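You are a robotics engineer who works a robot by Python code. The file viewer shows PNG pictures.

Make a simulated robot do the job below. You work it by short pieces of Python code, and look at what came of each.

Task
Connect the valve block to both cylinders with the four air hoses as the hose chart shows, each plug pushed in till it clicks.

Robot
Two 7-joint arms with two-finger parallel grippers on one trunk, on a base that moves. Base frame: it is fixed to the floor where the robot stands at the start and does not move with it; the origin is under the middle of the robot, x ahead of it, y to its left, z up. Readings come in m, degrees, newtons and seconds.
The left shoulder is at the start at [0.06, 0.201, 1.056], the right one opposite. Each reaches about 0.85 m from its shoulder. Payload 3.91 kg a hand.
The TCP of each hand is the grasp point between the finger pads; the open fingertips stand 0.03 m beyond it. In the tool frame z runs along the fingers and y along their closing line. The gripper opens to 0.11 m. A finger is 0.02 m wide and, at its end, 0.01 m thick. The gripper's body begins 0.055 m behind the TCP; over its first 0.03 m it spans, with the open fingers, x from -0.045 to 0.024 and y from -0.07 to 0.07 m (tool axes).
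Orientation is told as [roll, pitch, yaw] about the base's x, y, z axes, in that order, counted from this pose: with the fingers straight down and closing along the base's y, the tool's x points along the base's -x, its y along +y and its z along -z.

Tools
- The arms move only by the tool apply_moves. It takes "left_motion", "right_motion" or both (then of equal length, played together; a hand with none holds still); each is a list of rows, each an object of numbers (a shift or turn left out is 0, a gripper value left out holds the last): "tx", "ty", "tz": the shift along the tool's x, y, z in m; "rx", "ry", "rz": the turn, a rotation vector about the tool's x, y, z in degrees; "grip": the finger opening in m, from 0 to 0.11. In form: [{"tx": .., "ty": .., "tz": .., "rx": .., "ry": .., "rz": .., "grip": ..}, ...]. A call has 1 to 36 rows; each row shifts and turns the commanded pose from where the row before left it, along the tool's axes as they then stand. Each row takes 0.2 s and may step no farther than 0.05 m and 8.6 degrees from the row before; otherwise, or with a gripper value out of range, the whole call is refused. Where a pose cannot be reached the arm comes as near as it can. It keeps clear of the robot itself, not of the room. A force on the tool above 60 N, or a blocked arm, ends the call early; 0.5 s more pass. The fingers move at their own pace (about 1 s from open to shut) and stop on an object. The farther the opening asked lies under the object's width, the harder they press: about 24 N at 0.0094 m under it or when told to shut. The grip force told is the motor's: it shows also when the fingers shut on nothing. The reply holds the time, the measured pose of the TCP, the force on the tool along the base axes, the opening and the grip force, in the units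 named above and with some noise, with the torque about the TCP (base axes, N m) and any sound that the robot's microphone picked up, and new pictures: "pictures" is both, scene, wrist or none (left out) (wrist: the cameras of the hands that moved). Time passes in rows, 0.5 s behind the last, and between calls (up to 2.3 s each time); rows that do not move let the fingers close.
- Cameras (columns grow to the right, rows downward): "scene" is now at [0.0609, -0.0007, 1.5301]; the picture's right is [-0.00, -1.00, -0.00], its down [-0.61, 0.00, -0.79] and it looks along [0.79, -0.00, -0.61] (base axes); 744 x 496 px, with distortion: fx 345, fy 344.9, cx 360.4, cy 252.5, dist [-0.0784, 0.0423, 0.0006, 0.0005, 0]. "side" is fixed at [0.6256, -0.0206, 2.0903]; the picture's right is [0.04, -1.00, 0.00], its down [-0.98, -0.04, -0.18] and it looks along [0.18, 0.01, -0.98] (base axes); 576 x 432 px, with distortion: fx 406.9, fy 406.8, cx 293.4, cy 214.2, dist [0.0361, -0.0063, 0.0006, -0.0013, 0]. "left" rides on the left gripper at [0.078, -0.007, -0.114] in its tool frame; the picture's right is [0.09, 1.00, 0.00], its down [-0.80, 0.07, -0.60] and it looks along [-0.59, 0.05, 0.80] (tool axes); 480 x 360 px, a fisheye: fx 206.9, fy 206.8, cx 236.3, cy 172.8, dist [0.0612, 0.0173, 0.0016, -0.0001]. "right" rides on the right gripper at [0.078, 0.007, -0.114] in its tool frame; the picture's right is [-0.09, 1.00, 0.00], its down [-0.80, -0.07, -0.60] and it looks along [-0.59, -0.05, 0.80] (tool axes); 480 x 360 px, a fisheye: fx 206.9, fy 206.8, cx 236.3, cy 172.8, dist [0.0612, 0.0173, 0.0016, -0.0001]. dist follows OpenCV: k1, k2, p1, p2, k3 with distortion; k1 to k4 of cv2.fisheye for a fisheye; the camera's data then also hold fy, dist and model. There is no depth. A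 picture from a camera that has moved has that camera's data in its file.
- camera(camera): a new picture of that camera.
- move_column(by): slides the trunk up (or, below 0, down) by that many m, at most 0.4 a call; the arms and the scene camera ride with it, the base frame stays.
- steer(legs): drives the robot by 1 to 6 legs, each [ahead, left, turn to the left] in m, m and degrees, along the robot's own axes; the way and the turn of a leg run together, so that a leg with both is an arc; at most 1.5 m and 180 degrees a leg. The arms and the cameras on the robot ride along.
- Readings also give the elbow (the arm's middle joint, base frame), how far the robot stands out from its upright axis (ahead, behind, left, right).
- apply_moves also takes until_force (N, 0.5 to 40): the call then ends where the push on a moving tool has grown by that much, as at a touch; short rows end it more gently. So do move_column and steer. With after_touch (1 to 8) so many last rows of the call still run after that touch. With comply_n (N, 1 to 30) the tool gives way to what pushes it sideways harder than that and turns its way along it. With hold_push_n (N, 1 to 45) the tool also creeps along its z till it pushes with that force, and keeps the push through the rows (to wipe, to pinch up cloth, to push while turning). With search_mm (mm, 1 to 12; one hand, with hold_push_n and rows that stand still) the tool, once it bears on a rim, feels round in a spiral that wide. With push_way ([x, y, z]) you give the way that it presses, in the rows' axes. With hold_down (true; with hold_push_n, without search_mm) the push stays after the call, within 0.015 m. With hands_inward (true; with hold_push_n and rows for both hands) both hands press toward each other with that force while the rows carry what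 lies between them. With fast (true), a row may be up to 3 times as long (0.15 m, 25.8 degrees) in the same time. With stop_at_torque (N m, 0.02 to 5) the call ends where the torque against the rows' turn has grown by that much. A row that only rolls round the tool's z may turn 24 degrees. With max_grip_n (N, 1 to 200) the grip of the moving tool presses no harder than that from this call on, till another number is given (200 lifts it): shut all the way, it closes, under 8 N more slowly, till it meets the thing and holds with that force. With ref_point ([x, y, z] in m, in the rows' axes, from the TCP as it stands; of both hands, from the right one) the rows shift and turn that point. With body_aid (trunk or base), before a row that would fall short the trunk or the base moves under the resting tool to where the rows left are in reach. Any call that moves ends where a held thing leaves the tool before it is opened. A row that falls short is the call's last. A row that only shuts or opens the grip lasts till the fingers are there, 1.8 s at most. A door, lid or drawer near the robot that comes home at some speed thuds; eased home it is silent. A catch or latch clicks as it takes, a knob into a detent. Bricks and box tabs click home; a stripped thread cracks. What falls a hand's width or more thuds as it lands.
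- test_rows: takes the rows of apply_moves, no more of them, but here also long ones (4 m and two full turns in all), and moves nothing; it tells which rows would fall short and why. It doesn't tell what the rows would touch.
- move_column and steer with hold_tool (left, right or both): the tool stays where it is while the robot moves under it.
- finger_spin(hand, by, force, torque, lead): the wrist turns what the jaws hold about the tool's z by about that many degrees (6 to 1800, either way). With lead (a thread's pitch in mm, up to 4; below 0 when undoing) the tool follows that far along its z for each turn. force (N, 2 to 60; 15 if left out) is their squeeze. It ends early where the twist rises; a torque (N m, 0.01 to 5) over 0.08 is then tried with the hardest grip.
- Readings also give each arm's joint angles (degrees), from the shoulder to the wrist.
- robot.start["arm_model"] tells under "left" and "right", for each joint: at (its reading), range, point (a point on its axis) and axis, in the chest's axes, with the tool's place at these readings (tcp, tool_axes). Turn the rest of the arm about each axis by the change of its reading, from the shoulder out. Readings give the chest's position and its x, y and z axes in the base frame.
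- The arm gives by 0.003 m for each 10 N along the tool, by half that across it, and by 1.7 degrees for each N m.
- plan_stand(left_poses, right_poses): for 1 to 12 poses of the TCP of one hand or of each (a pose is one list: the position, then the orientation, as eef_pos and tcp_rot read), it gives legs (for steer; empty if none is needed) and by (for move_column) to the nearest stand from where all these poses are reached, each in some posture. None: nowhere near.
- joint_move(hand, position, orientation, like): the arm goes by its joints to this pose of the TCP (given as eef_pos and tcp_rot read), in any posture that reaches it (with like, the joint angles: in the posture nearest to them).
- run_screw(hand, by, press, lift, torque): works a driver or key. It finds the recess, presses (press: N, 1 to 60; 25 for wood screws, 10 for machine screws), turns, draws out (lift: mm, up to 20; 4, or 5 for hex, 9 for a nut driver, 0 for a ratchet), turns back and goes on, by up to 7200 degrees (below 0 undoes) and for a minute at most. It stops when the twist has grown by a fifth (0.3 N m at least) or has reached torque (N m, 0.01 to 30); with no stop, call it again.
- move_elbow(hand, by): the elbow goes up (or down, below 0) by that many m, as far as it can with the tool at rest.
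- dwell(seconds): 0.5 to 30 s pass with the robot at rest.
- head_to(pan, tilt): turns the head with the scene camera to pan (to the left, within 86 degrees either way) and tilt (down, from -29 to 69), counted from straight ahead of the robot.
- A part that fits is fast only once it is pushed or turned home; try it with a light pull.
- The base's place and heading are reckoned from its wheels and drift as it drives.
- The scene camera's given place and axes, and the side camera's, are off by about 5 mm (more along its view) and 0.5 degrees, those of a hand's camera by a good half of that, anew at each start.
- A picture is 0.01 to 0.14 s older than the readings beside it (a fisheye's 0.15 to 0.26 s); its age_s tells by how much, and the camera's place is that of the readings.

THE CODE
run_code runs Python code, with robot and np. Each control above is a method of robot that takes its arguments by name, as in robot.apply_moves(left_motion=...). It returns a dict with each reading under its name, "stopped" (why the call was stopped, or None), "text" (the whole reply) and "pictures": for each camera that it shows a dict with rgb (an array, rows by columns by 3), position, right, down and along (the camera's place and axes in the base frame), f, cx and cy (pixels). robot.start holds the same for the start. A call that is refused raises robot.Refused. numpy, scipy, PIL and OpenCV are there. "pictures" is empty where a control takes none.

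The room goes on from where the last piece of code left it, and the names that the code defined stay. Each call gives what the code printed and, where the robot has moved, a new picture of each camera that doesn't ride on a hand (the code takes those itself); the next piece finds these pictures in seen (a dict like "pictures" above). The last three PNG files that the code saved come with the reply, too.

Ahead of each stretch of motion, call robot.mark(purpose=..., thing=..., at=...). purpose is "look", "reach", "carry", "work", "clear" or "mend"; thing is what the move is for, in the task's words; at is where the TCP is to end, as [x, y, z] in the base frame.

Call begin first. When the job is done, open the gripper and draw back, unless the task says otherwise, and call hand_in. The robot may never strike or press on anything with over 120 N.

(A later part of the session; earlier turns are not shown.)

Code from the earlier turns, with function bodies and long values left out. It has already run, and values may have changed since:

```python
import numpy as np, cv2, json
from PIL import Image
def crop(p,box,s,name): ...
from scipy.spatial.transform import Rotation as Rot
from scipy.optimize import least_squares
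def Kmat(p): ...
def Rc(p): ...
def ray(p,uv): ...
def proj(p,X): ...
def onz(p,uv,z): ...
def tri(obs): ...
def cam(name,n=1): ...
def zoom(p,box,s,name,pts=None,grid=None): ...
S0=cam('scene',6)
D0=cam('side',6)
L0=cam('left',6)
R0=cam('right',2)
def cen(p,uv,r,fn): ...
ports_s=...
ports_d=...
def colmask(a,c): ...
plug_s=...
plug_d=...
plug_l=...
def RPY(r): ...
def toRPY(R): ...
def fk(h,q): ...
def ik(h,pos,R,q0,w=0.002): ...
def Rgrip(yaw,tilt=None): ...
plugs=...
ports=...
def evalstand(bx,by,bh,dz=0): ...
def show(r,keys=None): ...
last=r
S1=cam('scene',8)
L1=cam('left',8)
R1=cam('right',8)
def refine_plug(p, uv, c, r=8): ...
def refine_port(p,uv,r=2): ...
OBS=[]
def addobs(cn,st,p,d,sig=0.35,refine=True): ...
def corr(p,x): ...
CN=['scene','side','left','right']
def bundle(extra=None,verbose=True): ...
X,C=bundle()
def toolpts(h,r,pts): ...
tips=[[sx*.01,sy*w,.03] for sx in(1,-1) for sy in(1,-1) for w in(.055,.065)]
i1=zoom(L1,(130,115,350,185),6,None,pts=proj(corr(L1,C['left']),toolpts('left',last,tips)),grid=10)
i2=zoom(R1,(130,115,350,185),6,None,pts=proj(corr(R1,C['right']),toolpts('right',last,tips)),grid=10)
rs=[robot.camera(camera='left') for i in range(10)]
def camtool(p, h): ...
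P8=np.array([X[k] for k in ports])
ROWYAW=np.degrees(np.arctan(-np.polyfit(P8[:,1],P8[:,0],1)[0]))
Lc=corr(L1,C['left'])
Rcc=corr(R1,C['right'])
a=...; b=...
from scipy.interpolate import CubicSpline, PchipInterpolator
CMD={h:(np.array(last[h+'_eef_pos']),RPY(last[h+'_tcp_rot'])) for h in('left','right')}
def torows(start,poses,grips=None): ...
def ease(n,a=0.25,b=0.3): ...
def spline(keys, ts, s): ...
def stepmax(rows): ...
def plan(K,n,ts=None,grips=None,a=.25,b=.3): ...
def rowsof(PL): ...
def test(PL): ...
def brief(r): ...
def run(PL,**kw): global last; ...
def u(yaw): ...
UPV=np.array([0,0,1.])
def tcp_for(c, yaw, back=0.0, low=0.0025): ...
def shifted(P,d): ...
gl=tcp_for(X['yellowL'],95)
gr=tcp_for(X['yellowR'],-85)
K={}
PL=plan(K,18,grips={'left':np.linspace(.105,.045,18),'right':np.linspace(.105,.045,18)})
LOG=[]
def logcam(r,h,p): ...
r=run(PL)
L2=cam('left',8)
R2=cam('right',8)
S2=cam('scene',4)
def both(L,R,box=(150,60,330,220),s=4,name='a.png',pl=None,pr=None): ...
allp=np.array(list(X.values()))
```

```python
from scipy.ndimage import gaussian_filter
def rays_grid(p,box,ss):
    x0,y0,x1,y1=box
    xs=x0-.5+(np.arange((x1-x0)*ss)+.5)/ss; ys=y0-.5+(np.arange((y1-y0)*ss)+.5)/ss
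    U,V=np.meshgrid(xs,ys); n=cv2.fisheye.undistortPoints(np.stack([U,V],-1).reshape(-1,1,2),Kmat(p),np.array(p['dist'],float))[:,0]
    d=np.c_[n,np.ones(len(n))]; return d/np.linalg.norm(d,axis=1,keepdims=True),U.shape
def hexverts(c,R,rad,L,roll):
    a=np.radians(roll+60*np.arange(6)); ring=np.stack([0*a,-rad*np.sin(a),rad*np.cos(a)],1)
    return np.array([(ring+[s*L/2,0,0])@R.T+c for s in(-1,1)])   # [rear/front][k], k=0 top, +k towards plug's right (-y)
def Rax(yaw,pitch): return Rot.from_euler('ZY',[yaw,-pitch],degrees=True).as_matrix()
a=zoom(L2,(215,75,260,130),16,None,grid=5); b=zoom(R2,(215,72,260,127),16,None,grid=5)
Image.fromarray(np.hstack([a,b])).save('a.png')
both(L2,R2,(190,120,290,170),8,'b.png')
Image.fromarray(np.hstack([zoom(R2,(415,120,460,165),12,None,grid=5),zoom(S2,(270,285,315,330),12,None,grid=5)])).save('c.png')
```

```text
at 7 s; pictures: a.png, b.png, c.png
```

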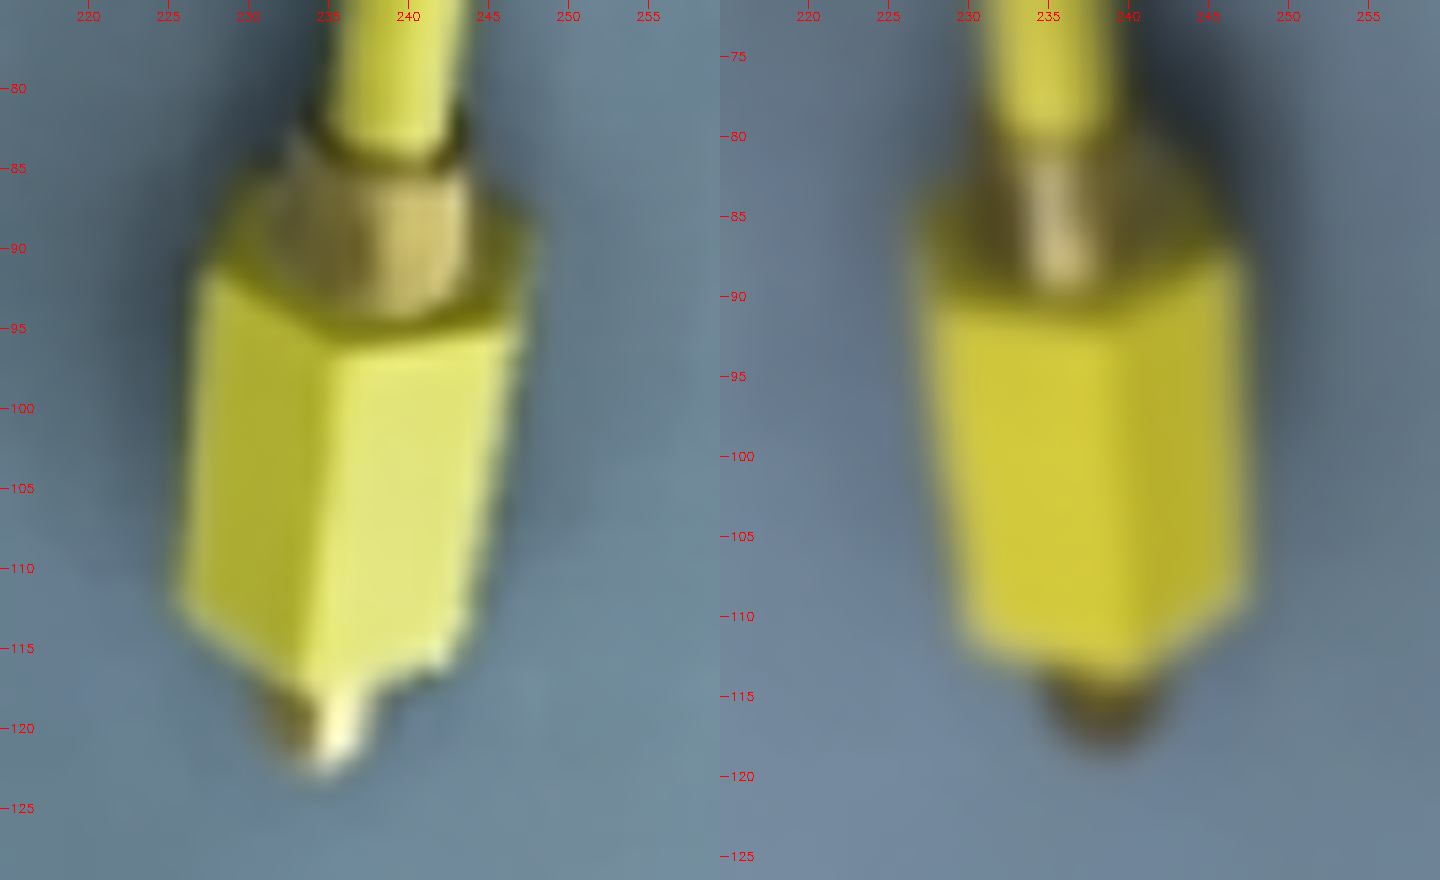

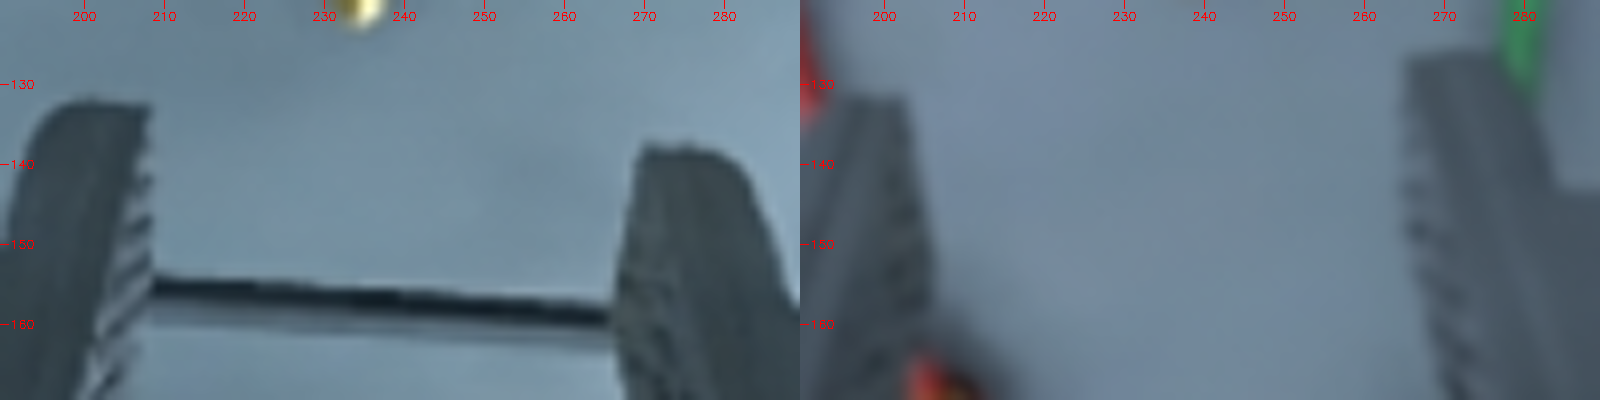

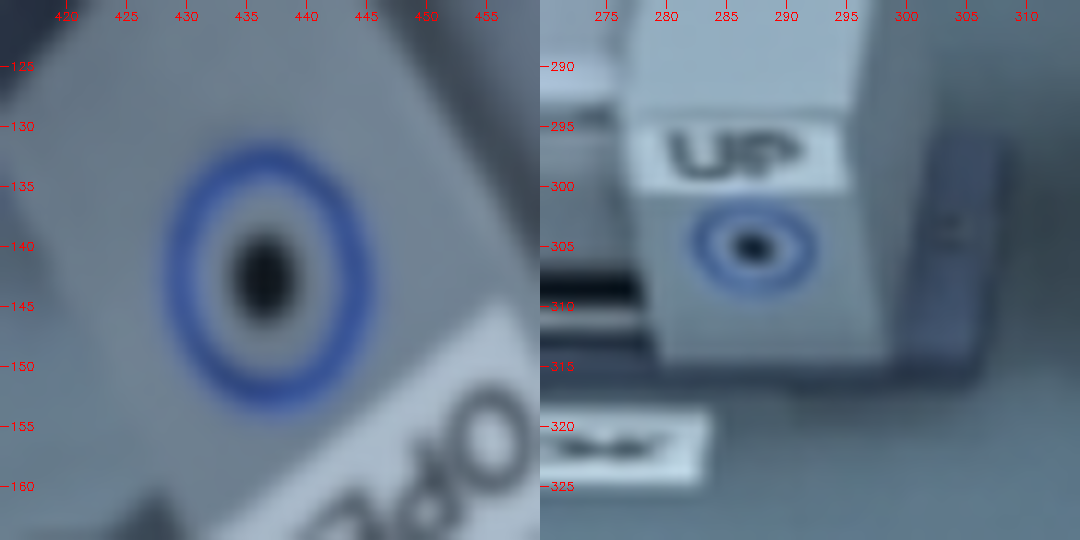

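```python
def fithex(p,obs,c0,yaw0,fix=None):
    # obs: {(face,k):uv}
    def f(x):
        V=hexverts(np.r_[x[:2],c0[2]],Rax(x[2],0),x[4],x[5],x[3]); 
        r=np.concatenate([proj(p,V[k])[0]-np.array(uv) for k,uv in obs.items()])
        return r
    s=least_squares(f,np.r_[c0[:2],yaw0,0,.01,.027],x_scale=[.001,.001,1,1,.001,.001]); return s.x,np.round(s.fun,1)
# picture right = plug's left (+y)
oL={(0,0):(235.3,95.9),(0,1):(227,91.2),(0,5):(246.8,94.7),(0,4):(248.3,87.7),(0,2):(229.3,85.3),(1,0):(233,118),(1,1):(225.6,113.2),(1,5):(242.8,116.3)}
oR={(0,0):(239,91.5),(0,1):(228,90.6),(0,5):(246.9,87),(0,2):(226.3,83.5),(1,0):(240.6,115),(1,1):(230.2,112.6),(1,5):(247.6,109.8)}
xl,e=fithex(corr(L2,C['left']),oL,X['yellowL'],95); print(xl,e)
xr,e=fithex(corr(R2,C['right']),oR,X['yellowR'],-85); print(xr,e)
addobs('left',1,L2,{'yellowL':proj(corr(L2,C['left']),np.r_[xl[:2],X['yellowL'][2]])[0]},0.3,False)
addobs('right',1,R2,{'yellowR':proj(corr(R2,C['right']),np.r_[xr[:2],X['yellowR'][2]])[0],'OPEN':(436.6,142.7)},0.4,False)
addobs('right',1,R2,{'redR':(208.7,176.5)},1.5,False)
addobs('scene',1,S2,{'UP':(287.3,305.2),'DOWN':(225,305.3),'1':(332.7,305.2),'4':(391.8,305)})
# camera mount (as given) in the tool frame
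def mount(h):
    ts=np.array([t for hh,t,Q in LOG if hh==h]); Q=Rot.from_matrix([Q for hh,t,Q in LOG if hh==h]).mean().as_matrix()
    nom=np.array([.078,-.007 if h=='left' else .007,-.114]); n=len(ts); w=n/(n+8)
    return nom+np.clip(w*(ts.mean(0)-nom),-.0005,.0005),Q
def tcp_from_cam(h,p):
    t,Q=mount(h); R=Rc(p)@Q.T; return p['position']-R@t,R
FING=[('left',.11,{(1,-1):(165.7,130.2),(-1,-1):(167.5,152),(1,1):(309.5,141.7),(-1,1):(303.8,161.5)}),
      ('left',.045,{(1,-1):(208.3,132.6),(1,1):(269.7,137.7),(-1,1):(266,159)}),
      ('right',.11,{(1,-1):(162,136.3),(-1,-1):(168,156.5),(1,1):(306.5,124.5),(-1,1):(305.5,146)}),
      ('right',.045,{(1,-1):(202.7,131.4),(-1,-1):(206.3,152.8),(1,1):(265.1,126.8)})]
def toolcam(h,x):
    t,Q=mount(h); p=dict(L0); p['position']=t; p['right'],p['down'],p['along']=Q.T; return corr(p,x)
def fingres(x,X,dz=0.0):
    res=[]
    for h,w,o in FING:
        k=CN.index(h); q=toolcam(h,x[6*k:6*k+6])
        pts=np.array([[sx*.01,sy*(w/2+.0013),.03+dz] for sx,sy in o]); res.append((proj(q,pts)-np.array(list(o.values()))).ravel())
    return np.concatenate(res)/1.0
X,C=bundle(); print('finger res',np.round(fingres(np.concatenate([C[c] for c in CN]),X),1))
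X,C=bundle(fingres); print('finger res',np.round(fingres(np.concatenate([C[c] for c in CN]),X),1))
```

```text
[ 0.7357  0.4066 94.4557  8.5336  0.0095  0.0265] [ 0.4  0.6  0.1 -0.  -0.4  0.  -0.3  0.2  0.  -0.8  0.2  0.2  0.  -0.2  0.  -0. ]
[  0.7859  -0.2448 -86.4926  -9.9018   0.0096   0.0278] [-0.1  0.4  0.1 -0.4  0.3 -0.1 -0.2  0.1 -0.4 -0.2  0.4  0.3 -0.  -0.1]
('scene', 0, {'UP': [0.0, 0.1], '1': [0.1, 0.1], '2': [-0.0, 0.1], '3': [-0.0, -0.0], '4': [0.0, -0.0], 'SHUT': [-0.0, 0.1], 'OPEN': [0.0, 0.0], 'blueL': [-0.1, 0.1], 'blueR': [0.1, 0.1], 'redL': [-0.1, -0.1], 'redR': [0.1, -0.3], 'greenL': [-0.1, -0.0], 'greenR': [0.1, 0.0], 'yellowR': [-0.1, -0.1]})
('side', 0, {'DOWN': [0.2, -0.1], 'UP': [-0.1, 0.0], '1': [-0.1, 0.2], '2': [0.0, 0.0], '3': [-0.2, 0.1], '4': [-0.5, 0.0], 'SHUT': [-0.3, 0.1], 'OPEN': [-0.3, 0.1], 'blueL': [-0.0, -0.3], 'blueR': [0.2, -0.2], 'redL': [-0.1, -0.0], 'redR': [0.2, 0.2], 'greenL': [-0.0, 0.0], 'greenR': [0.1, 0.1], 'yellowR': [-0.1, 0.0], 'yellowL': [0.1, -0.0]})
('left', 0, {'blueL': [0.1, -0.0], 'blueR': [0.6, 0.1], 'redL': [-0.1, -0.1], 'redR': [0.2, 0.1], 'greenR': [-0.4, 0.1], 'yellowL': [-0.3, -0.1]})
('scene', 1, {'DOWN': [-0.0, 0.1], '1': [0.0, 0.0], '2': [0.0, 0.1], '3': [0.1, -0.0], '4': [0.0, 0.0], 'SHUT': [0.1, -0.0], 'OPEN': [0.1, -0.0], 'greenL': [0.2, -0.1], 'greenR': [-0.0, -0.1], 'yellowL': [-0.1, -0.1], 'yellowR': [0.1, -0.1], 'redL': [0.1, -0.1], 'redR': [-0.1, -0.0], 'blueL': [-0.0, 0.1], 'blueR': [-0.2, 0.1]})
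('left', 1, {'DOWN': [-0.0, 0.1], 'UP': [-0.0, 0.0], '1': [-0.0, 0.2], '2': [-0.0, 0.1], 'SHUT': [-0.0, 0.1], 'OPEN': [-0.1, 0.1], 'blueL': [-0.1, 0.1], 'redL': [-0.0, -0.3], 'yellowL': [-0.0, -0.2], 'greenL': [0.1, -0.2], 'yellowR': [0.1, -0.1], 'greenR': [0.3, -0.2], 'redR': [0.4, -0.5]})
('right', 1, {'blueR': [-0.1, 0.0], 'redR': [-0.1, -0.0], 'yellowR': [0.2, -0.0], 'greenR': [0.1, 0.0], 'blueL': [-0.8, -0.2], 'redL': [0.1, 0.1], 'yellowL': [0.0, 0.1], 'greenL': [0.4, 0.2]})
('left', 1, {'yellowL': [-0.0, 0.0]})
('right', 1, {'yellowR': [-0.0, 0.1], 'OPEN': [0.0, -0.1], 'redR': [0.4, -0.8]})
('scene', 1, {'UP': [0.0, 0.0], 'DOWN': [-0.0, 0.0], '1': [-0.0, 0.0], '4': [0.1, -0.0]})
scene [ 2.9429 -1.2628  0.2479] [ 0.3685  0.4604 -0.0333]
side [-1.5358 -0.2305 -1.3263] [-0.1559  0.1305  0.0154]
left [-0.8848 -1.7986  3.3852] [-0.1022  0.1113  0.2134]
right [0.4739 1.7267 2.2474] [-0.1558  0.2065 -0.0651]
odo [-0.0019  0.0008 -0.0035] cost 12.364185875833286
1 [0.9798 0.1137 0.9004] [1.3269 1.1885 2.8008]
2 [0.9845 0.0642 0.9004] [1.3494 1.1662 2.7998]
3 [0.9895 0.0146 0.9004] [1.4818 1.2083 2.8044]
4 [ 0.9941 -0.0349  0.9004] [1.4106 1.1392 2.8043]
DOWN [0.9535 0.3864 0.9004] [1.4831 1.8301 2.8058]
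OPEN [ 1.0156 -0.258   0.9004] [1.5409 1.2797 2.7466]
SHUT [ 1.006  -0.1589  0.9004] [1.4353 1.2218 2.7989]
UP [0.9688 0.2276 0.9004] [1.4117 1.404  2.8033]
blueL [0.6332 0.2243 0.8606] [1.2034 1.1617 2.8321]
blueR [ 0.6715 -0.4343  0.8606] [1.3402 1.3643 2.8319]
greenL [0.7831 0.2512 0.8604] [1.0905 1.3341 2.8357]
greenR [ 0.8474 -0.4041  0.8605] [1.3148 1.355  2.8339]
redL [0.6807 0.2557 0.8604] [1.1533 1.2591 2.8361]
redR [ 0.7445 -0.3999  0.8605] [1.2522 1.2928 2.826 ]
yellowL [0.7363 0.4077 0.8605] [1.1214 1.6563 2.8339]
yellowR [ 0.786  -0.2471  0.8603] [1.0156 0.9899 2.8097]
finger res [-1.2 -0.5 -0.6  0.2  0.3 -0.9 -0.4  0.3 -1.6 -0.8  0.1 -1.  -0.4 -0.2  0.9  0.3  1.3  1.2  0.6  0.6 -0.6  1.6  0.   0.9  0.6  1.6  0.2  0.4]
('scene', 0, {'UP': [-0.0, 0.1], '1': [0.1, 0.1], '2': [-0.0, 0.1], '3': [-0.0, -0.0], '4': [0.0, -0.0], 'SHUT': [0.0, 0.1], 'OPEN': [0.0, 0.0], 'blueL': [-0.1, 0.1], 'blueR': [0.1, 0.1], 'redL': [-0.1, -0.1], 'redR': [0.1, -0.3], 'greenL': [-0.1, -0.0], 'greenR': [0.1, 0.0], 'yellowR': [-0.1, -0.1]})
('side', 0, {'DOWN': [0.2, -0.1], 'UP': [-0.1, 0.0], '1': [-0.1, 0.2], '2': [0.0, 0.0], '3': [-0.2, 0.1], '4': [-0.5, 0.0], 'SHUT': [-0.3, 0.1], 'OPEN': [-0.2, 0.1], 'blueL': [-0.0, -0.2], 'blueR': [0.2, -0.2], 'redL': [-0.1, 0.0], 'redR': [0.2, 0.2], 'greenL': [-0.0, 0.1], 'greenR': [0.0, 0.1], 'yellowR': [-0.0, 0.0], 'yellowL': [0.1, -0.1]})
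('left', 0, {'blueL': [0.0, 0.0], 'blueR': [0.6, 0.1], 'redL': [-0.1, -0.1], 'redR': [0.3, 0.1], 'greenR': [-0.3, 0.0], 'yellowL': [-0.4, -0.2]})
('scene', 1, {'DOWN': [-0.1, 0.1], '1': [-0.0, 0.0], '2': [0.0, 0.1], '3': [0.1, -0.0], '4': [0.0, 0.0], 'SHUT': [0.1, -0.0], 'OPEN': [0.1, -0.0], 'greenL': [0.2, -0.1], 'greenR': [-0.1, -0.1], 'yellowL': [-0.1, -0.1], 'yellowR': [0.1, -0.1], 'redL': [0.1, -0.1], 'redR': [-0.1, -0.0], 'blueL': [-0.0, 0.2], 'blueR': [-0.2, 0.1]})
('left', 1, {'DOWN': [-0.1, 0.0], 'UP': [-0.0, 0.0], '1': [-0.0, 0.2], '2': [-0.0, 0.1], 'SHUT': [0.0, 0.1], 'OPEN': [-0.1, 0.1], 'blueL': [-0.1, 0.2], 'redL': [-0.0, -0.2], 'yellowL': [-0.1, -0.1], 'greenL': [0.1, -0.2], 'yellowR': [0.1, -0.1], 'greenR': [0.3, -0.2], 'redR': [0.3, -0.5]})
('right', 1, {'blueR': [-0.2, -0.0], 'redR': [-0.1, -0.1], 'yellowR': [0.2, 0.0], 'greenR': [0.0, 0.1], 'blueL': [-0.8, -0.2], 'redL': [0.1, 0.1], 'yellowL': [0.1, 0.1], 'greenL': [0.5, 0.2]})
('left', 1, {'yellowL': [0.0, 0.1]})
('right', 1, {'yellowR': [-0.1, 0.1], 'OPEN': [0.1, -0.1], 'redR': [0.3, -0.8]})
('scene', 1, {'UP': [0.0, -0.0], 'DOWN': [-0.0, 0.0], '1': [-0.0, -0.0], '4': [0.1, -0.0]})
scene [ 3.3791 -1.3804  0.49  ] [ 0.3893  0.4603 -0.022 ]
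side [-1.3891 -0.1597 -0.9753] [-0.1542  0.1382  0.0298]
left [-1.3383 -2.2452  2.8323] [-0.1901  0.114   0.2177]
right [0.7764 2.4507 2.508 ] [-0.1273  0.1994 -0.0597]
odo [-0.0022  0.0009 -0.0035] cost 16.21651435492243
1 [0.9799 0.1132 0.9011] [1.2586 0.7756 1.2721]
2 [0.9845 0.0637 0.9011] [1.292  0.7919 1.2694]
3 [0.9895 0.0141 0.9011] [1.4339 0.8962 1.278 ]
4 [ 0.9941 -0.0353  0.9011] [1.3609 0.8326 1.2777]
DOWN [0.9537 0.3857 0.9011] [1.2971 1.2728 1.2846]
OPEN [ 1.0155 -0.2583  0.9011] [1.4438 1.0259 1.1665]
SHUT [ 1.006  -0.1592  0.9011] [1.3678 0.9577 1.2626]
UP [0.9689 0.2271 0.9011] [1.3034 0.9429 1.2776]
blueL [0.6336 0.2238 0.8612] [0.7778 0.8051 1.2338]
blueR [ 0.6718 -0.4343  0.8612] [0.9311 1.1182 1.2306]
greenL [0.7834 0.2507 0.861 ] [0.8284 0.915  1.2292]
greenR [ 0.8475 -0.4041  0.8611] [1.0434 1.0888 1.2191]
redL [0.6811 0.2551 0.861 ] [0.7634 0.8519 1.23  ]
redR [ 0.7447 -0.3999  0.8611] [0.9063 1.0532 1.2095]
yellowL [0.7368 0.407  0.861 ] [0.5689 1.0903 1.2183]
yellowR [ 0.7863 -0.2473  0.861 ] [0.582  0.7931 1.1537]
finger res [-0.4 -0.1  0.1  0.5  0.6 -0.6 -0.1  0.6 -0.9 -0.4  0.6 -0.6  0.   0.   0.5 -0.6  0.9  0.4  0.3 -0.3 -0.9  0.7 -0.4 -0.   0.2  0.8 -0.1 -0.5]
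at 7 s; pictures: none, as the robot has not moved
```

```python
def sync(h,p):
    CMD[h]=tcp_from_cam(h,p)
sync('left',L2); sync('right',R2); print(CMD['left'][0],toRPY(CMD['left'][1]),CMD['right'][0],toRPY(CMD['right'][1]))
ZP=0.861
xl,e=fithex(corr(L2,C['left']),oL,np.r_[X['yellowL'][:2],ZP],95); xr,e=fithex(corr(R2,C['right']),oR,np.r_[X['yellowR'][:2],ZP],-85); print(xl,xr)
gl=tcp_for(np.r_[xl[:2],ZP],95.0,0,0.0028); gr=tcp_for(np.r_[xr[:2],ZP],-85.6,0,0.0028)
def addstill(PL,n,grip=None):
    for h,(poses,g) in list(PL.items()):
        g=list(g) if g is not None else [None]*len(poses)
        gg=grip.get(h) if isinstance(grip,dict) else grip
        PL[h]=(list(poses)+[poses[-1]]*n,g+[gg]*n)
    return PL
PL=plan({'left':[gl],'right':[gr]},6,grips={'left':.036,'right':.036},a=.25,b=.5)
addstill(PL,1); addstill(PL,1,0.0); addstill(PL,2)
robot.mark(purpose='reach',thing='both plugs of the yellow hose',at=gl[0].tolist())
r=run(PL)
L3=cam('left',8); R3=cam('right',8); logcam(r,'left',L3); logcam(r,'right',R3)
both(L3,R3,(195,110,285,200),8,'a.png')
```

```text
[0.7347 0.3971 0.9355] [  0.1062 -25.3061  94.9004] [ 0.7814 -0.2355  0.9375] [ -0.2302 -25.084  -85.0362]
[ 0.7369  0.4068 94.5004  8.5094  0.0094  0.0264] [  0.7863  -0.2473 -86.4054  -9.9004   0.0096   0.0277]
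t 9.8 stopped None
left [0.7411 0.395  0.8856] [-0.2, -24.8, 95.0] err mm [3.1 0.8 0.2] F [0.0, -0.1, -0.6] M [0.01, -0.02, 0.02] open 0.0177 24.2 q [-11.1, 38.2, -26.8, 103.5, -44.4, 41.9, 114.3]
right [ 0.7862 -0.2319  0.884 ] [0.1, -25.1, -85.7] err mm [ 0.8  2.7 -1.4] F [-0.1, 0.6, 0.0] M [0.03, 0.02, 0.0] open 0.0177 23.9 q [12.8, 40.4, 21.3, 106.8, -68.4, 66.6, 143.5]
  | left joints allow a turn about the tool's z of: [300.0, -140.0]
  | right joints allow a turn about the tool's z of: [30.0, -320.0]
left cam in tool (reading) [  79.2838   -5.3923 -113.5072]  (cmd) [  78.3242   -8.1958 -113.7715] [-29.4545 -27.0141  81.8281] [-29.147  -26.9927  81.8074]
right cam in tool (reading) [  76.4053    6.069  -112.1965]  (cmd) [  79.5791    7.1298 -111.9292] [-27.6421 -30.2473  91.407 ] [-27.7498 -30.3068  91.4958]
at 10 s; pictures: scene, side, a.png
```

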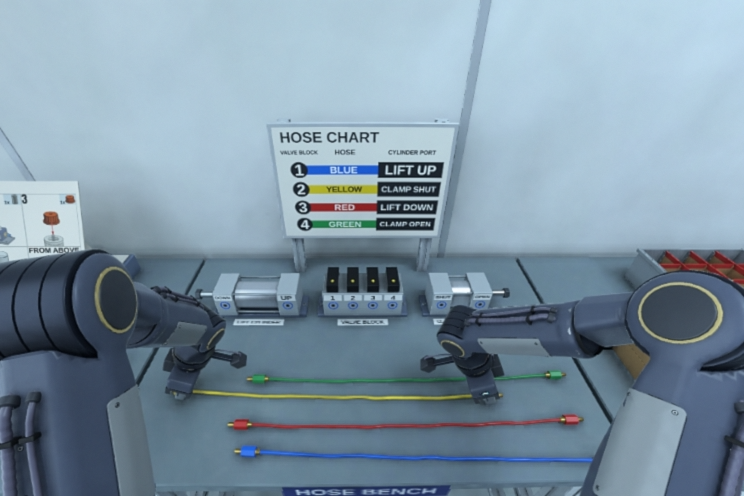

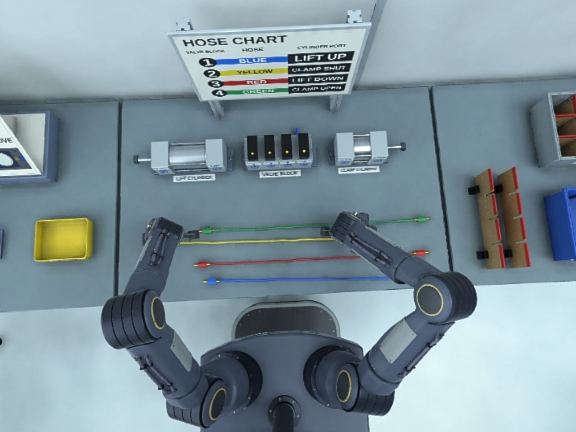

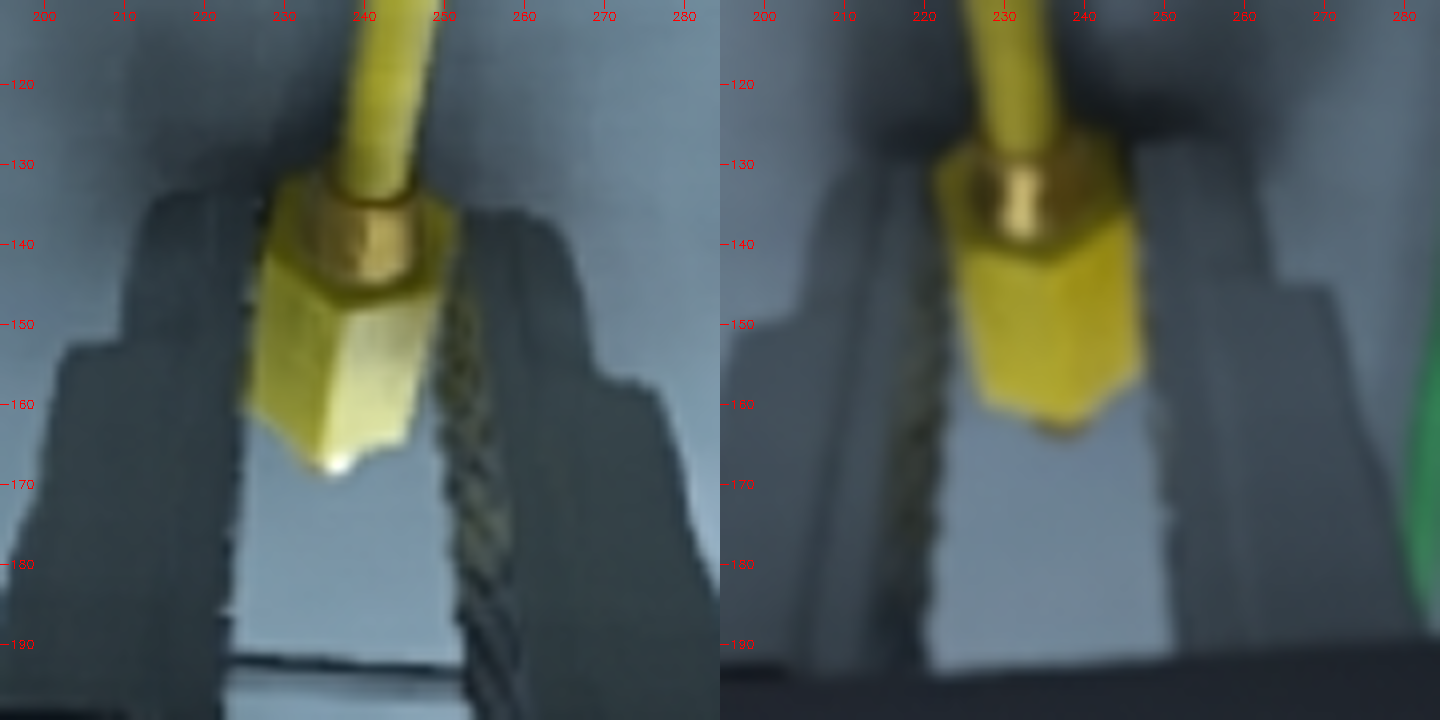

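```python
def fithex2(p,obs,c0,yaw0,rad=.0095,L=.027):
    def f(x):
        V=hexverts(np.r_[x[:2],c0[2]],Rax(x[2],0),rad,L,x[3])
        return np.concatenate([proj(p,V[k])[0]-np.array(uv) for k,uv in obs.items()])
    s=least_squares(f,np.r_[c0[:2],yaw0,0],x_scale=[.001,.001,1,1]); return s.x,np.round(s.fun,1)
oL3={(0,0):(237,147.5),(0,1):(226.8,141),(0,5):(250,145),(0,2):(229.7,131.5),(0,4):(251.7,135.5),(1,0):(234,168.5),(1,1):(225,160.3),(1,5):(245,164.5)}
oR3={(0,0):(236,142.5),(0,1):(223.5,140),(0,5):(246,136),(0,2):(221,131),(1,0):(238.5,163),(1,1):(227.5,160),(1,5):(247.2,156.3)}
HELD={}
for h,p,o,x0 in(('left',L3,oL3,xl),('right',R3,oR3,xr)):
    print(fithex(corr(p,C[h]),o,np.r_[x0[:2],ZP],x0[2]))
    x,e=fithex2(corr(p,C[h]),o,np.r_[x0[:2],ZP],x0[2]); print(x,e)
    sync(h,p); t,R=CMD[h]; c=R.T@(np.r_[x[:2],ZP]-t); Q=R.T@Rax(toRPY(R)[2],0); HELD[h]=(c,Q,x[3]); print(h,'tcp',t,toRPY(R),'plug in tool',c*1000,Q[:,0])
def tcp_held(h,c,yaw,pitch=0,roll=0):
    ch,Q=HELD[h][:2]; R=Rax(yaw,pitch)@Rot.from_euler('x',roll,degrees=True).as_matrix()@Q.T; return (np.array(c)-R@ch,R)
def plug_now(h,P=None):
    t,R=P or CMD[h]; return t+R@HELD[h][0],R@HELD[h][1]
ROWYAW=5.44; N=u(ROWYAW); LAT=u(ROWYAW+90)
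pl=X['2']-0.052*N; pr=X['SHUT']-0.052*N
K={'left':[tcp_held('left',(0.80,0.345,0.94),62),tcp_held('left',(0.895,0.19,0.945),22),tcp_held('left',pl,ROWYAW)],
   'right':[tcp_held('right',(0.845,-0.228,0.94),-52),tcp_held('right',(0.925,-0.19,0.945),-12),tcp_held('right',pr,ROWYAW)]}
PL=plan(K,22,ts=[0,.3,.65,1]); addstill(PL,1); test(PL)
def span(PL):
    out=[]
    for a,b in zip(PL['left'][0],PL['right'][0]):
        (c,Q),(d,W)=plug_now('left',a),plug_now('right',b); out.append(np.linalg.norm(c-0.022*Q[:,0]-d+0.022*W[:,0]))
    return np.round(out,3)
print(span({'left':([CMD['left']],0),'right':([CMD['right']],0)}),span(PL))
```

```text
(array([ 0.7387,  0.4054, 94.2568,  8.0845,  0.0093,  0.0267]), array([ 0.2,  0.8,  0.2, -0.2, -0.3,  0.3, -0.1, -0.7, -0.2, -0.3,  0. , -0.8,  0.3,  0.5, -0.1,  0.3]))
[ 0.7387  0.4054 94.3168  8.1564] [ 0.2  0.9 -0.1 -0.3 -0.   0.4 -0.3 -1.   0.1 -0.5 -0.  -0.5  0.   0.7  0.1  0.5]
left tcp [0.7396 0.3941 0.8849] [ -0.1967 -24.7882  95.038 ] plug in tool [-0.2553 -0.0165 26.4724] [-0.9079  0.0014  0.4193]
(array([  0.7865,  -0.2454, -85.7521,  -9.3675,   0.0092,   0.0265]), array([-0. ,  0.6, -0.1,  0.3, -0.2, -0.4,  0.3, -0.5,  0. , -0.1,  0.1,  0.2, -0.2, -0.2]))
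[  0.7865  -0.2453 -85.8721  -9.4364] [ 0.1  0.6 -0.4  0.2  0.3 -0.6 -0.1 -1.   0.1  0.4 -0.2  0.6  0.2  0. ]
right tcp [ 0.7855 -0.234   0.8835] [  0.0377 -25.1219 -85.6039] plug in tool [-0.7299  0.1525 25.2375] [-0.9054 -0.0003  0.4245]
{'left_motion': array([0.034, 7.895]), 'right_motion': array([0.019, 7.844])}
every row is in reach
[0.608] [0.607 0.604 0.599 0.592 0.58  0.564 0.546 0.526 0.5   0.47  0.437 0.404 0.374 0.347 0.321 0.296 0.275 0.258 0.244 0.234 0.227 0.224 0.224]
at 10 s; pictures: scene, side
```

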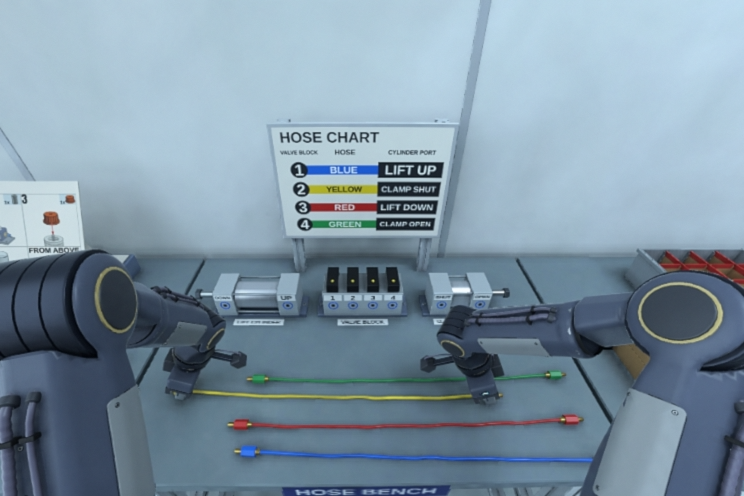

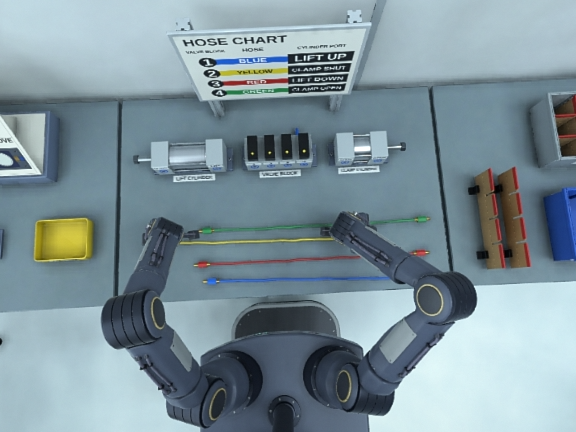

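```python
robot.mark(purpose='carry',thing='yellow hose to valve port 2 and CLAMP SHUT',at=K['left'][-1][0].tolist())
r=run(PL)
L4=cam('left',8); R4=cam('right',8); logcam(r,'left',L4); logcam(r,'right',R4)
pp=np.array([X[k] for k in ports])
both(L4,R4,(195,110,285,200),8,'a.png',proj(corr(L4,C['left']),pp),proj(corr(R4,C['right']),pp))
both(L4,R4,(0,0,480,260),2,'b.png',proj(corr(L4,C['left']),pp),proj(corr(R4,C['right']),pp))
```

```text
t 15.3 stopped None
left [0.9223 0.0588 0.9259] [-0.3, -25.2, 5.9] err mm [0.8 1.  0.9] F [0.1, 0.4, -0.5] M [-0.03, -0.04, -0.04] open 0.0177 23.8 q [-22.0, 53.9, 2.2, 79.0, -48.1, 39.9, 54.9]
right [ 0.9433 -0.1656  0.9237] [0.1, -25.3, 5.2] err mm [ 0.4 -0.2  0.1] F [-0.4, -0.7, -0.5] M [0.03, 0.0, 0.02] open 0.0177 24.9 q [23.9, 46.6, 37.7, 88.9, -72.0, 45.7, 44.9]
  | left joints allow a turn about the tool's z of: [230.0, -180.0]
  | right joints allow a turn about the tool's z of: [220.0, -220.0]
left cam in tool (reading) [  79.9103   -6.5331 -113.2753]  (cmd) [  79.4985   -6.3929 -113.0996] [-29.2918 -26.9122  81.9247] [-29.7398 -27.0488  81.4721]
right cam in tool (reading) [  78.4498    6.585  -114.3877]  (cmd) [  78.4508    6.7486 -114.0509] [-27.633  -29.9911  91.5517] [-27.7074 -30.2252  91.7159]
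at 15 s; pictures: scene, side, a.png, b.png
```

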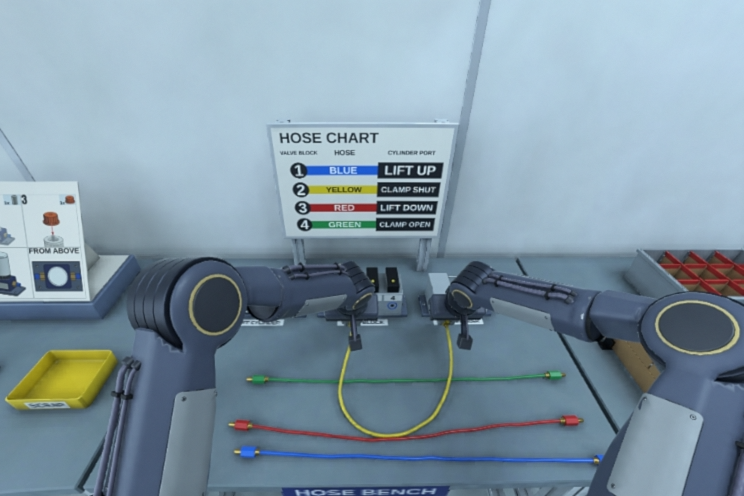

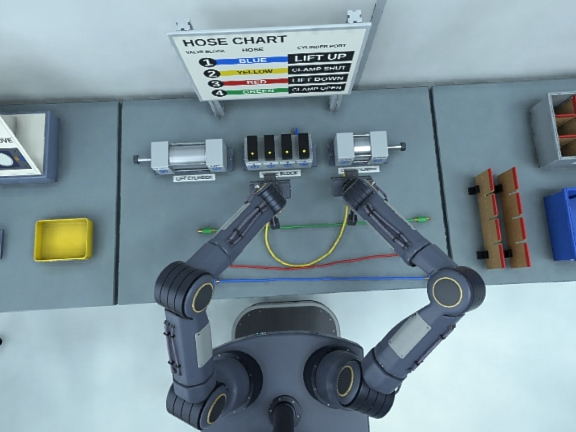

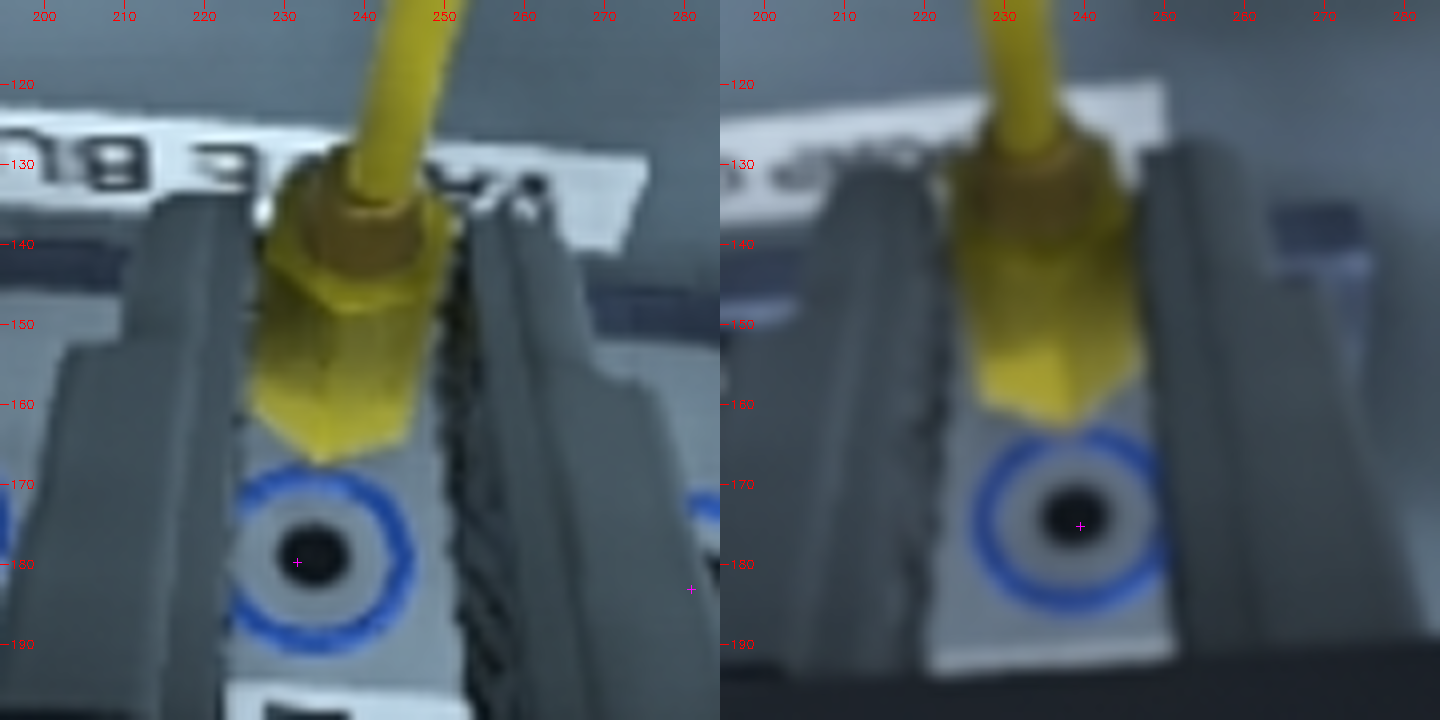

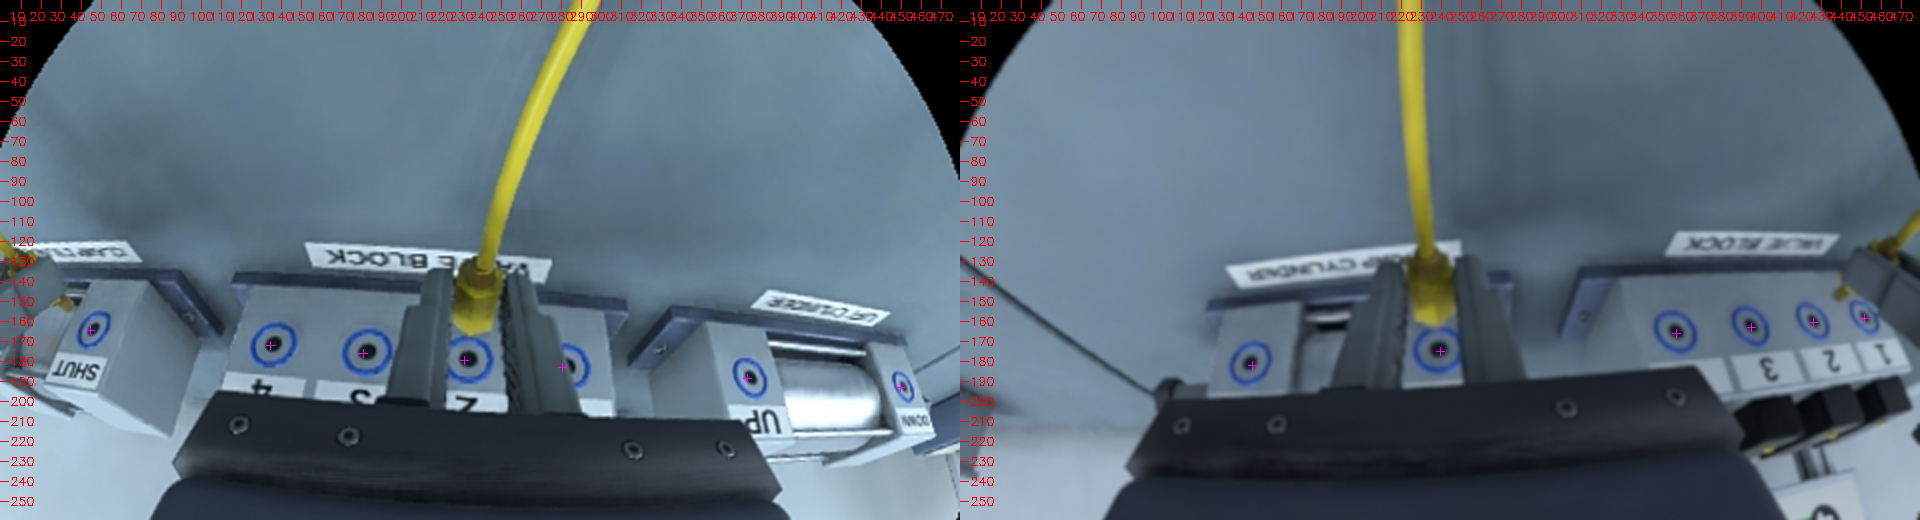

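```python
def ringfit(p,X0,C_=None,name=None):
    # centre of the dark hole
    uv=proj(p,X0)[0]; return uv
a=addobs('left',1,L4,{'SHUT':refine_port(L4,(46.5,164.3),3),'4':refine_port(L4,(136.5,171.5),5),'3':refine_port(L4,(183.5,175.7),6),'2':refine_port(L4,(233.6,178.8),6),'UP':refine_port(L4,(375,188.3),4),'DOWN':refine_port(L4,(451,193),2)},0.25,False)
b=addobs('right',1,R4,{'OPEN':refine_port(R4,(145,181),5),'SHUT':refine_port(R4,(238.8,174),6),'4':refine_port(R4,(357.5,165),4),'3':refine_port(R4,(395,162.3),3),'2':refine_port(R4,(426,160),3),'1':refine_port(R4,(451.5,158),2)},0.3,False)
print(a,b)
addobs('left',1,L3,{'yellowL':proj(corr(L3,C['left']),np.r_[0.7387,0.4054,ZP])[0]},2.0,False)
addobs('right',1,R3,{'yellowR':proj(corr(R3,C['right']),np.r_[0.7865,-0.2453,ZP])[0]},2.0,False)
X,C=bundle(fingres); print('finger res',np.round(fingres(np.concatenate([C[c] for c in CN]),X),1))
sync('left',L4); sync('right',R4)
def axispts(h,ds=(0,.0135,.0275)):
    c,Q=plug_now(h); return np.array([c+d*Q[:,0] for d in ds])
Image.fromarray(np.hstack([zoom(L4,(5,125,65,185),12,None,proj(corr(L4,C['left']),axispts('right')),5),zoom(R4,(415,120,475,180),12,None,proj(corr(R4,C['right']),axispts('left')),5)])).save('a.png')
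both(L4,R4,(215,120,260,190),14,'b.png')
```

```text
[array([ 46.2872, 164.1006]), array([136.3333, 171.6152]), array([183.281 , 175.3487]), array([233.7151, 179.0753]), array([374.9574, 188.3271]), array([451.4139, 192.8606])] [array([144.5656, 181.0005]), array([238.8665, 174.1756]), array([357.7182, 165.2011]), array([395.1323, 162.3855]), array([426.2649, 160.0049]), array([451.9608, 158.0252])]
('scene', 0, {'UP': [-0.0, 0.1], '1': [0.0, 0.1], '2': [-0.0, 0.0], '3': [-0.1, 0.0], '4': [-0.0, 0.0], 'SHUT': [0.0, 0.1], 'OPEN': [0.1, 0.1], 'blueL': [-0.1, 0.1], 'blueR': [0.1, 0.1], 'redL': [-0.0, -0.1], 'redR': [0.1, -0.3], 'greenL': [-0.1, -0.0], 'greenR': [0.0, 0.0], 'yellowR': [-0.0, -0.2]})
('side', 0, {'DOWN': [0.2, -0.0], 'UP': [-0.1, 0.2], '1': [-0.1, 0.3], '2': [-0.0, 0.0], '3': [-0.2, 0.1], '4': [-0.6, 0.0], 'SHUT': [-0.3, 0.0], 'OPEN': [-0.1, 0.2], 'blueL': [0.0, -0.2], 'blueR': [0.2, -0.2], 'redL': [-0.1, -0.0], 'redR': [0.2, 0.2], 'greenL': [-0.0, 0.1], 'greenR': [0.0, 0.1], 'yellowR': [0.0, -0.0], 'yellowL': [0.0, -0.1]})
('left', 0, {'blueL': [0.1, -0.0], 'blueR': [0.7, 0.1], 'redL': [-0.1, -0.1], 'redR': [0.3, 0.1], 'greenR': [-0.3, 0.1], 'yellowL': [-0.2, -0.1]})
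('scene', 1, {'DOWN': [-0.1, 0.1], '1': [-0.0, 0.1], '2': [-0.0, 0.1], '3': [-0.0, 0.0], '4': [0.0, 0.1], 'SHUT': [0.1, -0.0], 'OPEN': [0.2, 0.0], 'greenL': [0.2, -0.1], 'greenR': [-0.1, -0.1], 'yellowL': [-0.1, -0.2], 'yellowR': [0.1, -0.1], 'redL': [0.1, -0.1], 'redR': [-0.1, -0.0], 'blueL': [-0.0, 0.2], 'blueR': [-0.2, 0.1]})
('left', 1, {'DOWN': [0.0, 0.0], 'UP': [0.1, -0.0], '1': [-0.0, 0.2], '2': [0.1, 0.1], 'SHUT': [0.0, 0.1], 'OPEN': [-0.2, 0.0], 'blueL': [-0.0, 0.2], 'redL': [-0.0, -0.2], 'yellowL': [-0.1, -0.0], 'greenL': [0.2, -0.2], 'yellowR': [0.1, -0.1], 'greenR': [0.3, -0.2], 'redR': [0.4, -0.5]})
('right', 1, {'blueR': [-0.3, -0.1], 'redR': [-0.2, -0.1], 'yellowR': [0.1, 0.0], 'greenR': [-0.0, 0.0], 'blueL': [-0.7, -0.2], 'redL': [0.2, 0.0], 'yellowL': [0.1, 0.2], 'greenL': [0.5, 0.2]})
('left', 1, {'yellowL': [0.0, -0.0]})
('right', 1, {'yellowR': [-0.1, -0.1], 'OPEN': [-0.1, -0.1], 'redR': [0.2, -0.8]})
('scene', 1, {'UP': [-0.0, 0.0], 'DOWN': [-0.1, 0.0], '1': [-0.0, -0.0], '4': [0.0, -0.0]})
('left', 1, {'SHUT': [-0.0, 0.0], '4': [-0.0, -0.0], '3': [-0.0, -0.0], '2': [-0.0, -0.0], 'UP': [-0.0, 0.0], 'DOWN': [-0.1, -0.0]})
('right', 1, {'OPEN': [0.1, 0.1], 'SHUT': [0.0, 0.0], '4': [0.0, 0.0], '3': [-0.0, 0.0], '2': [0.0, 0.0], '1': [-0.0, -0.0]})
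('left', 1, {'yellowL': [2.1, 0.9]})
('right', 1, {'yellowR': [-0.5, 1.0]})
scene [ 3.1629 -1.4436  0.3173] [ 0.3551  0.4706 -0.0297]
side [-1.29   -0.2021 -1.3386] [-0.1568  0.1468  0.0253]
left [-1.506  -1.7821  3.1141] [-0.0953  0.0921  0.2164]
right [0.8756 2.5967 3.0074] [-0.0728  0.1906 -0.073 ]
odo [-0.002   0.0005 -0.0035] cost 22.701571715173685
1 [0.9798 0.1134 0.9004] [0.7547 0.7039 0.7165]
2 [0.9845 0.064  0.9004] [0.7442 0.6325 0.6772]
3 [0.9894 0.0144 0.9003] [0.7397 0.612  0.6683]
4 [ 0.9941 -0.0352  0.9003] [0.7206 0.5902 0.6604]
DOWN [0.9533 0.386  0.9006] [0.9235 1.0228 0.7701]
OPEN [ 1.0154 -0.2587  0.9004] [1.1052 0.81   0.7311]
SHUT [ 1.0063 -0.1594  0.9002] [0.8653 0.5913 0.6894]
UP [0.9686 0.2274 0.9005] [0.8336 0.8267 0.7135]
blueL [0.6333 0.224  0.8606] [0.7138 0.7636 1.0225]
blueR [ 0.6716 -0.4345  0.8606] [0.8533 1.0185 1.0203]
greenL [0.7832 0.2509 0.8604] [0.7783 0.8507 1.0088]
greenR [ 0.8473 -0.4043  0.8605] [0.9346 0.9818 0.9995]
redL [0.6808 0.2554 0.8604] [0.7055 0.7921 1.0109]
redR [ 0.7445 -0.4001  0.8605] [0.824  0.9591 0.997 ]
yellowL [0.7369 0.4076 0.8604] [0.5302 0.9327 0.9929]
yellowR [ 0.7862 -0.2476  0.8604] [0.5274 0.7163 0.9342]
finger res [-0.5 -0.   0.1  0.6  0.7 -0.5 -0.   0.7 -0.9 -0.3  0.7 -0.5  0.1  0.2  0.2 -0.7  0.6  0.4  0.5 -0.5 -0.7  0.7 -0.6 -0.2  0.   0.7 -0.1 -0.6]
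at 15 s; pictures: a.png, b.png
```

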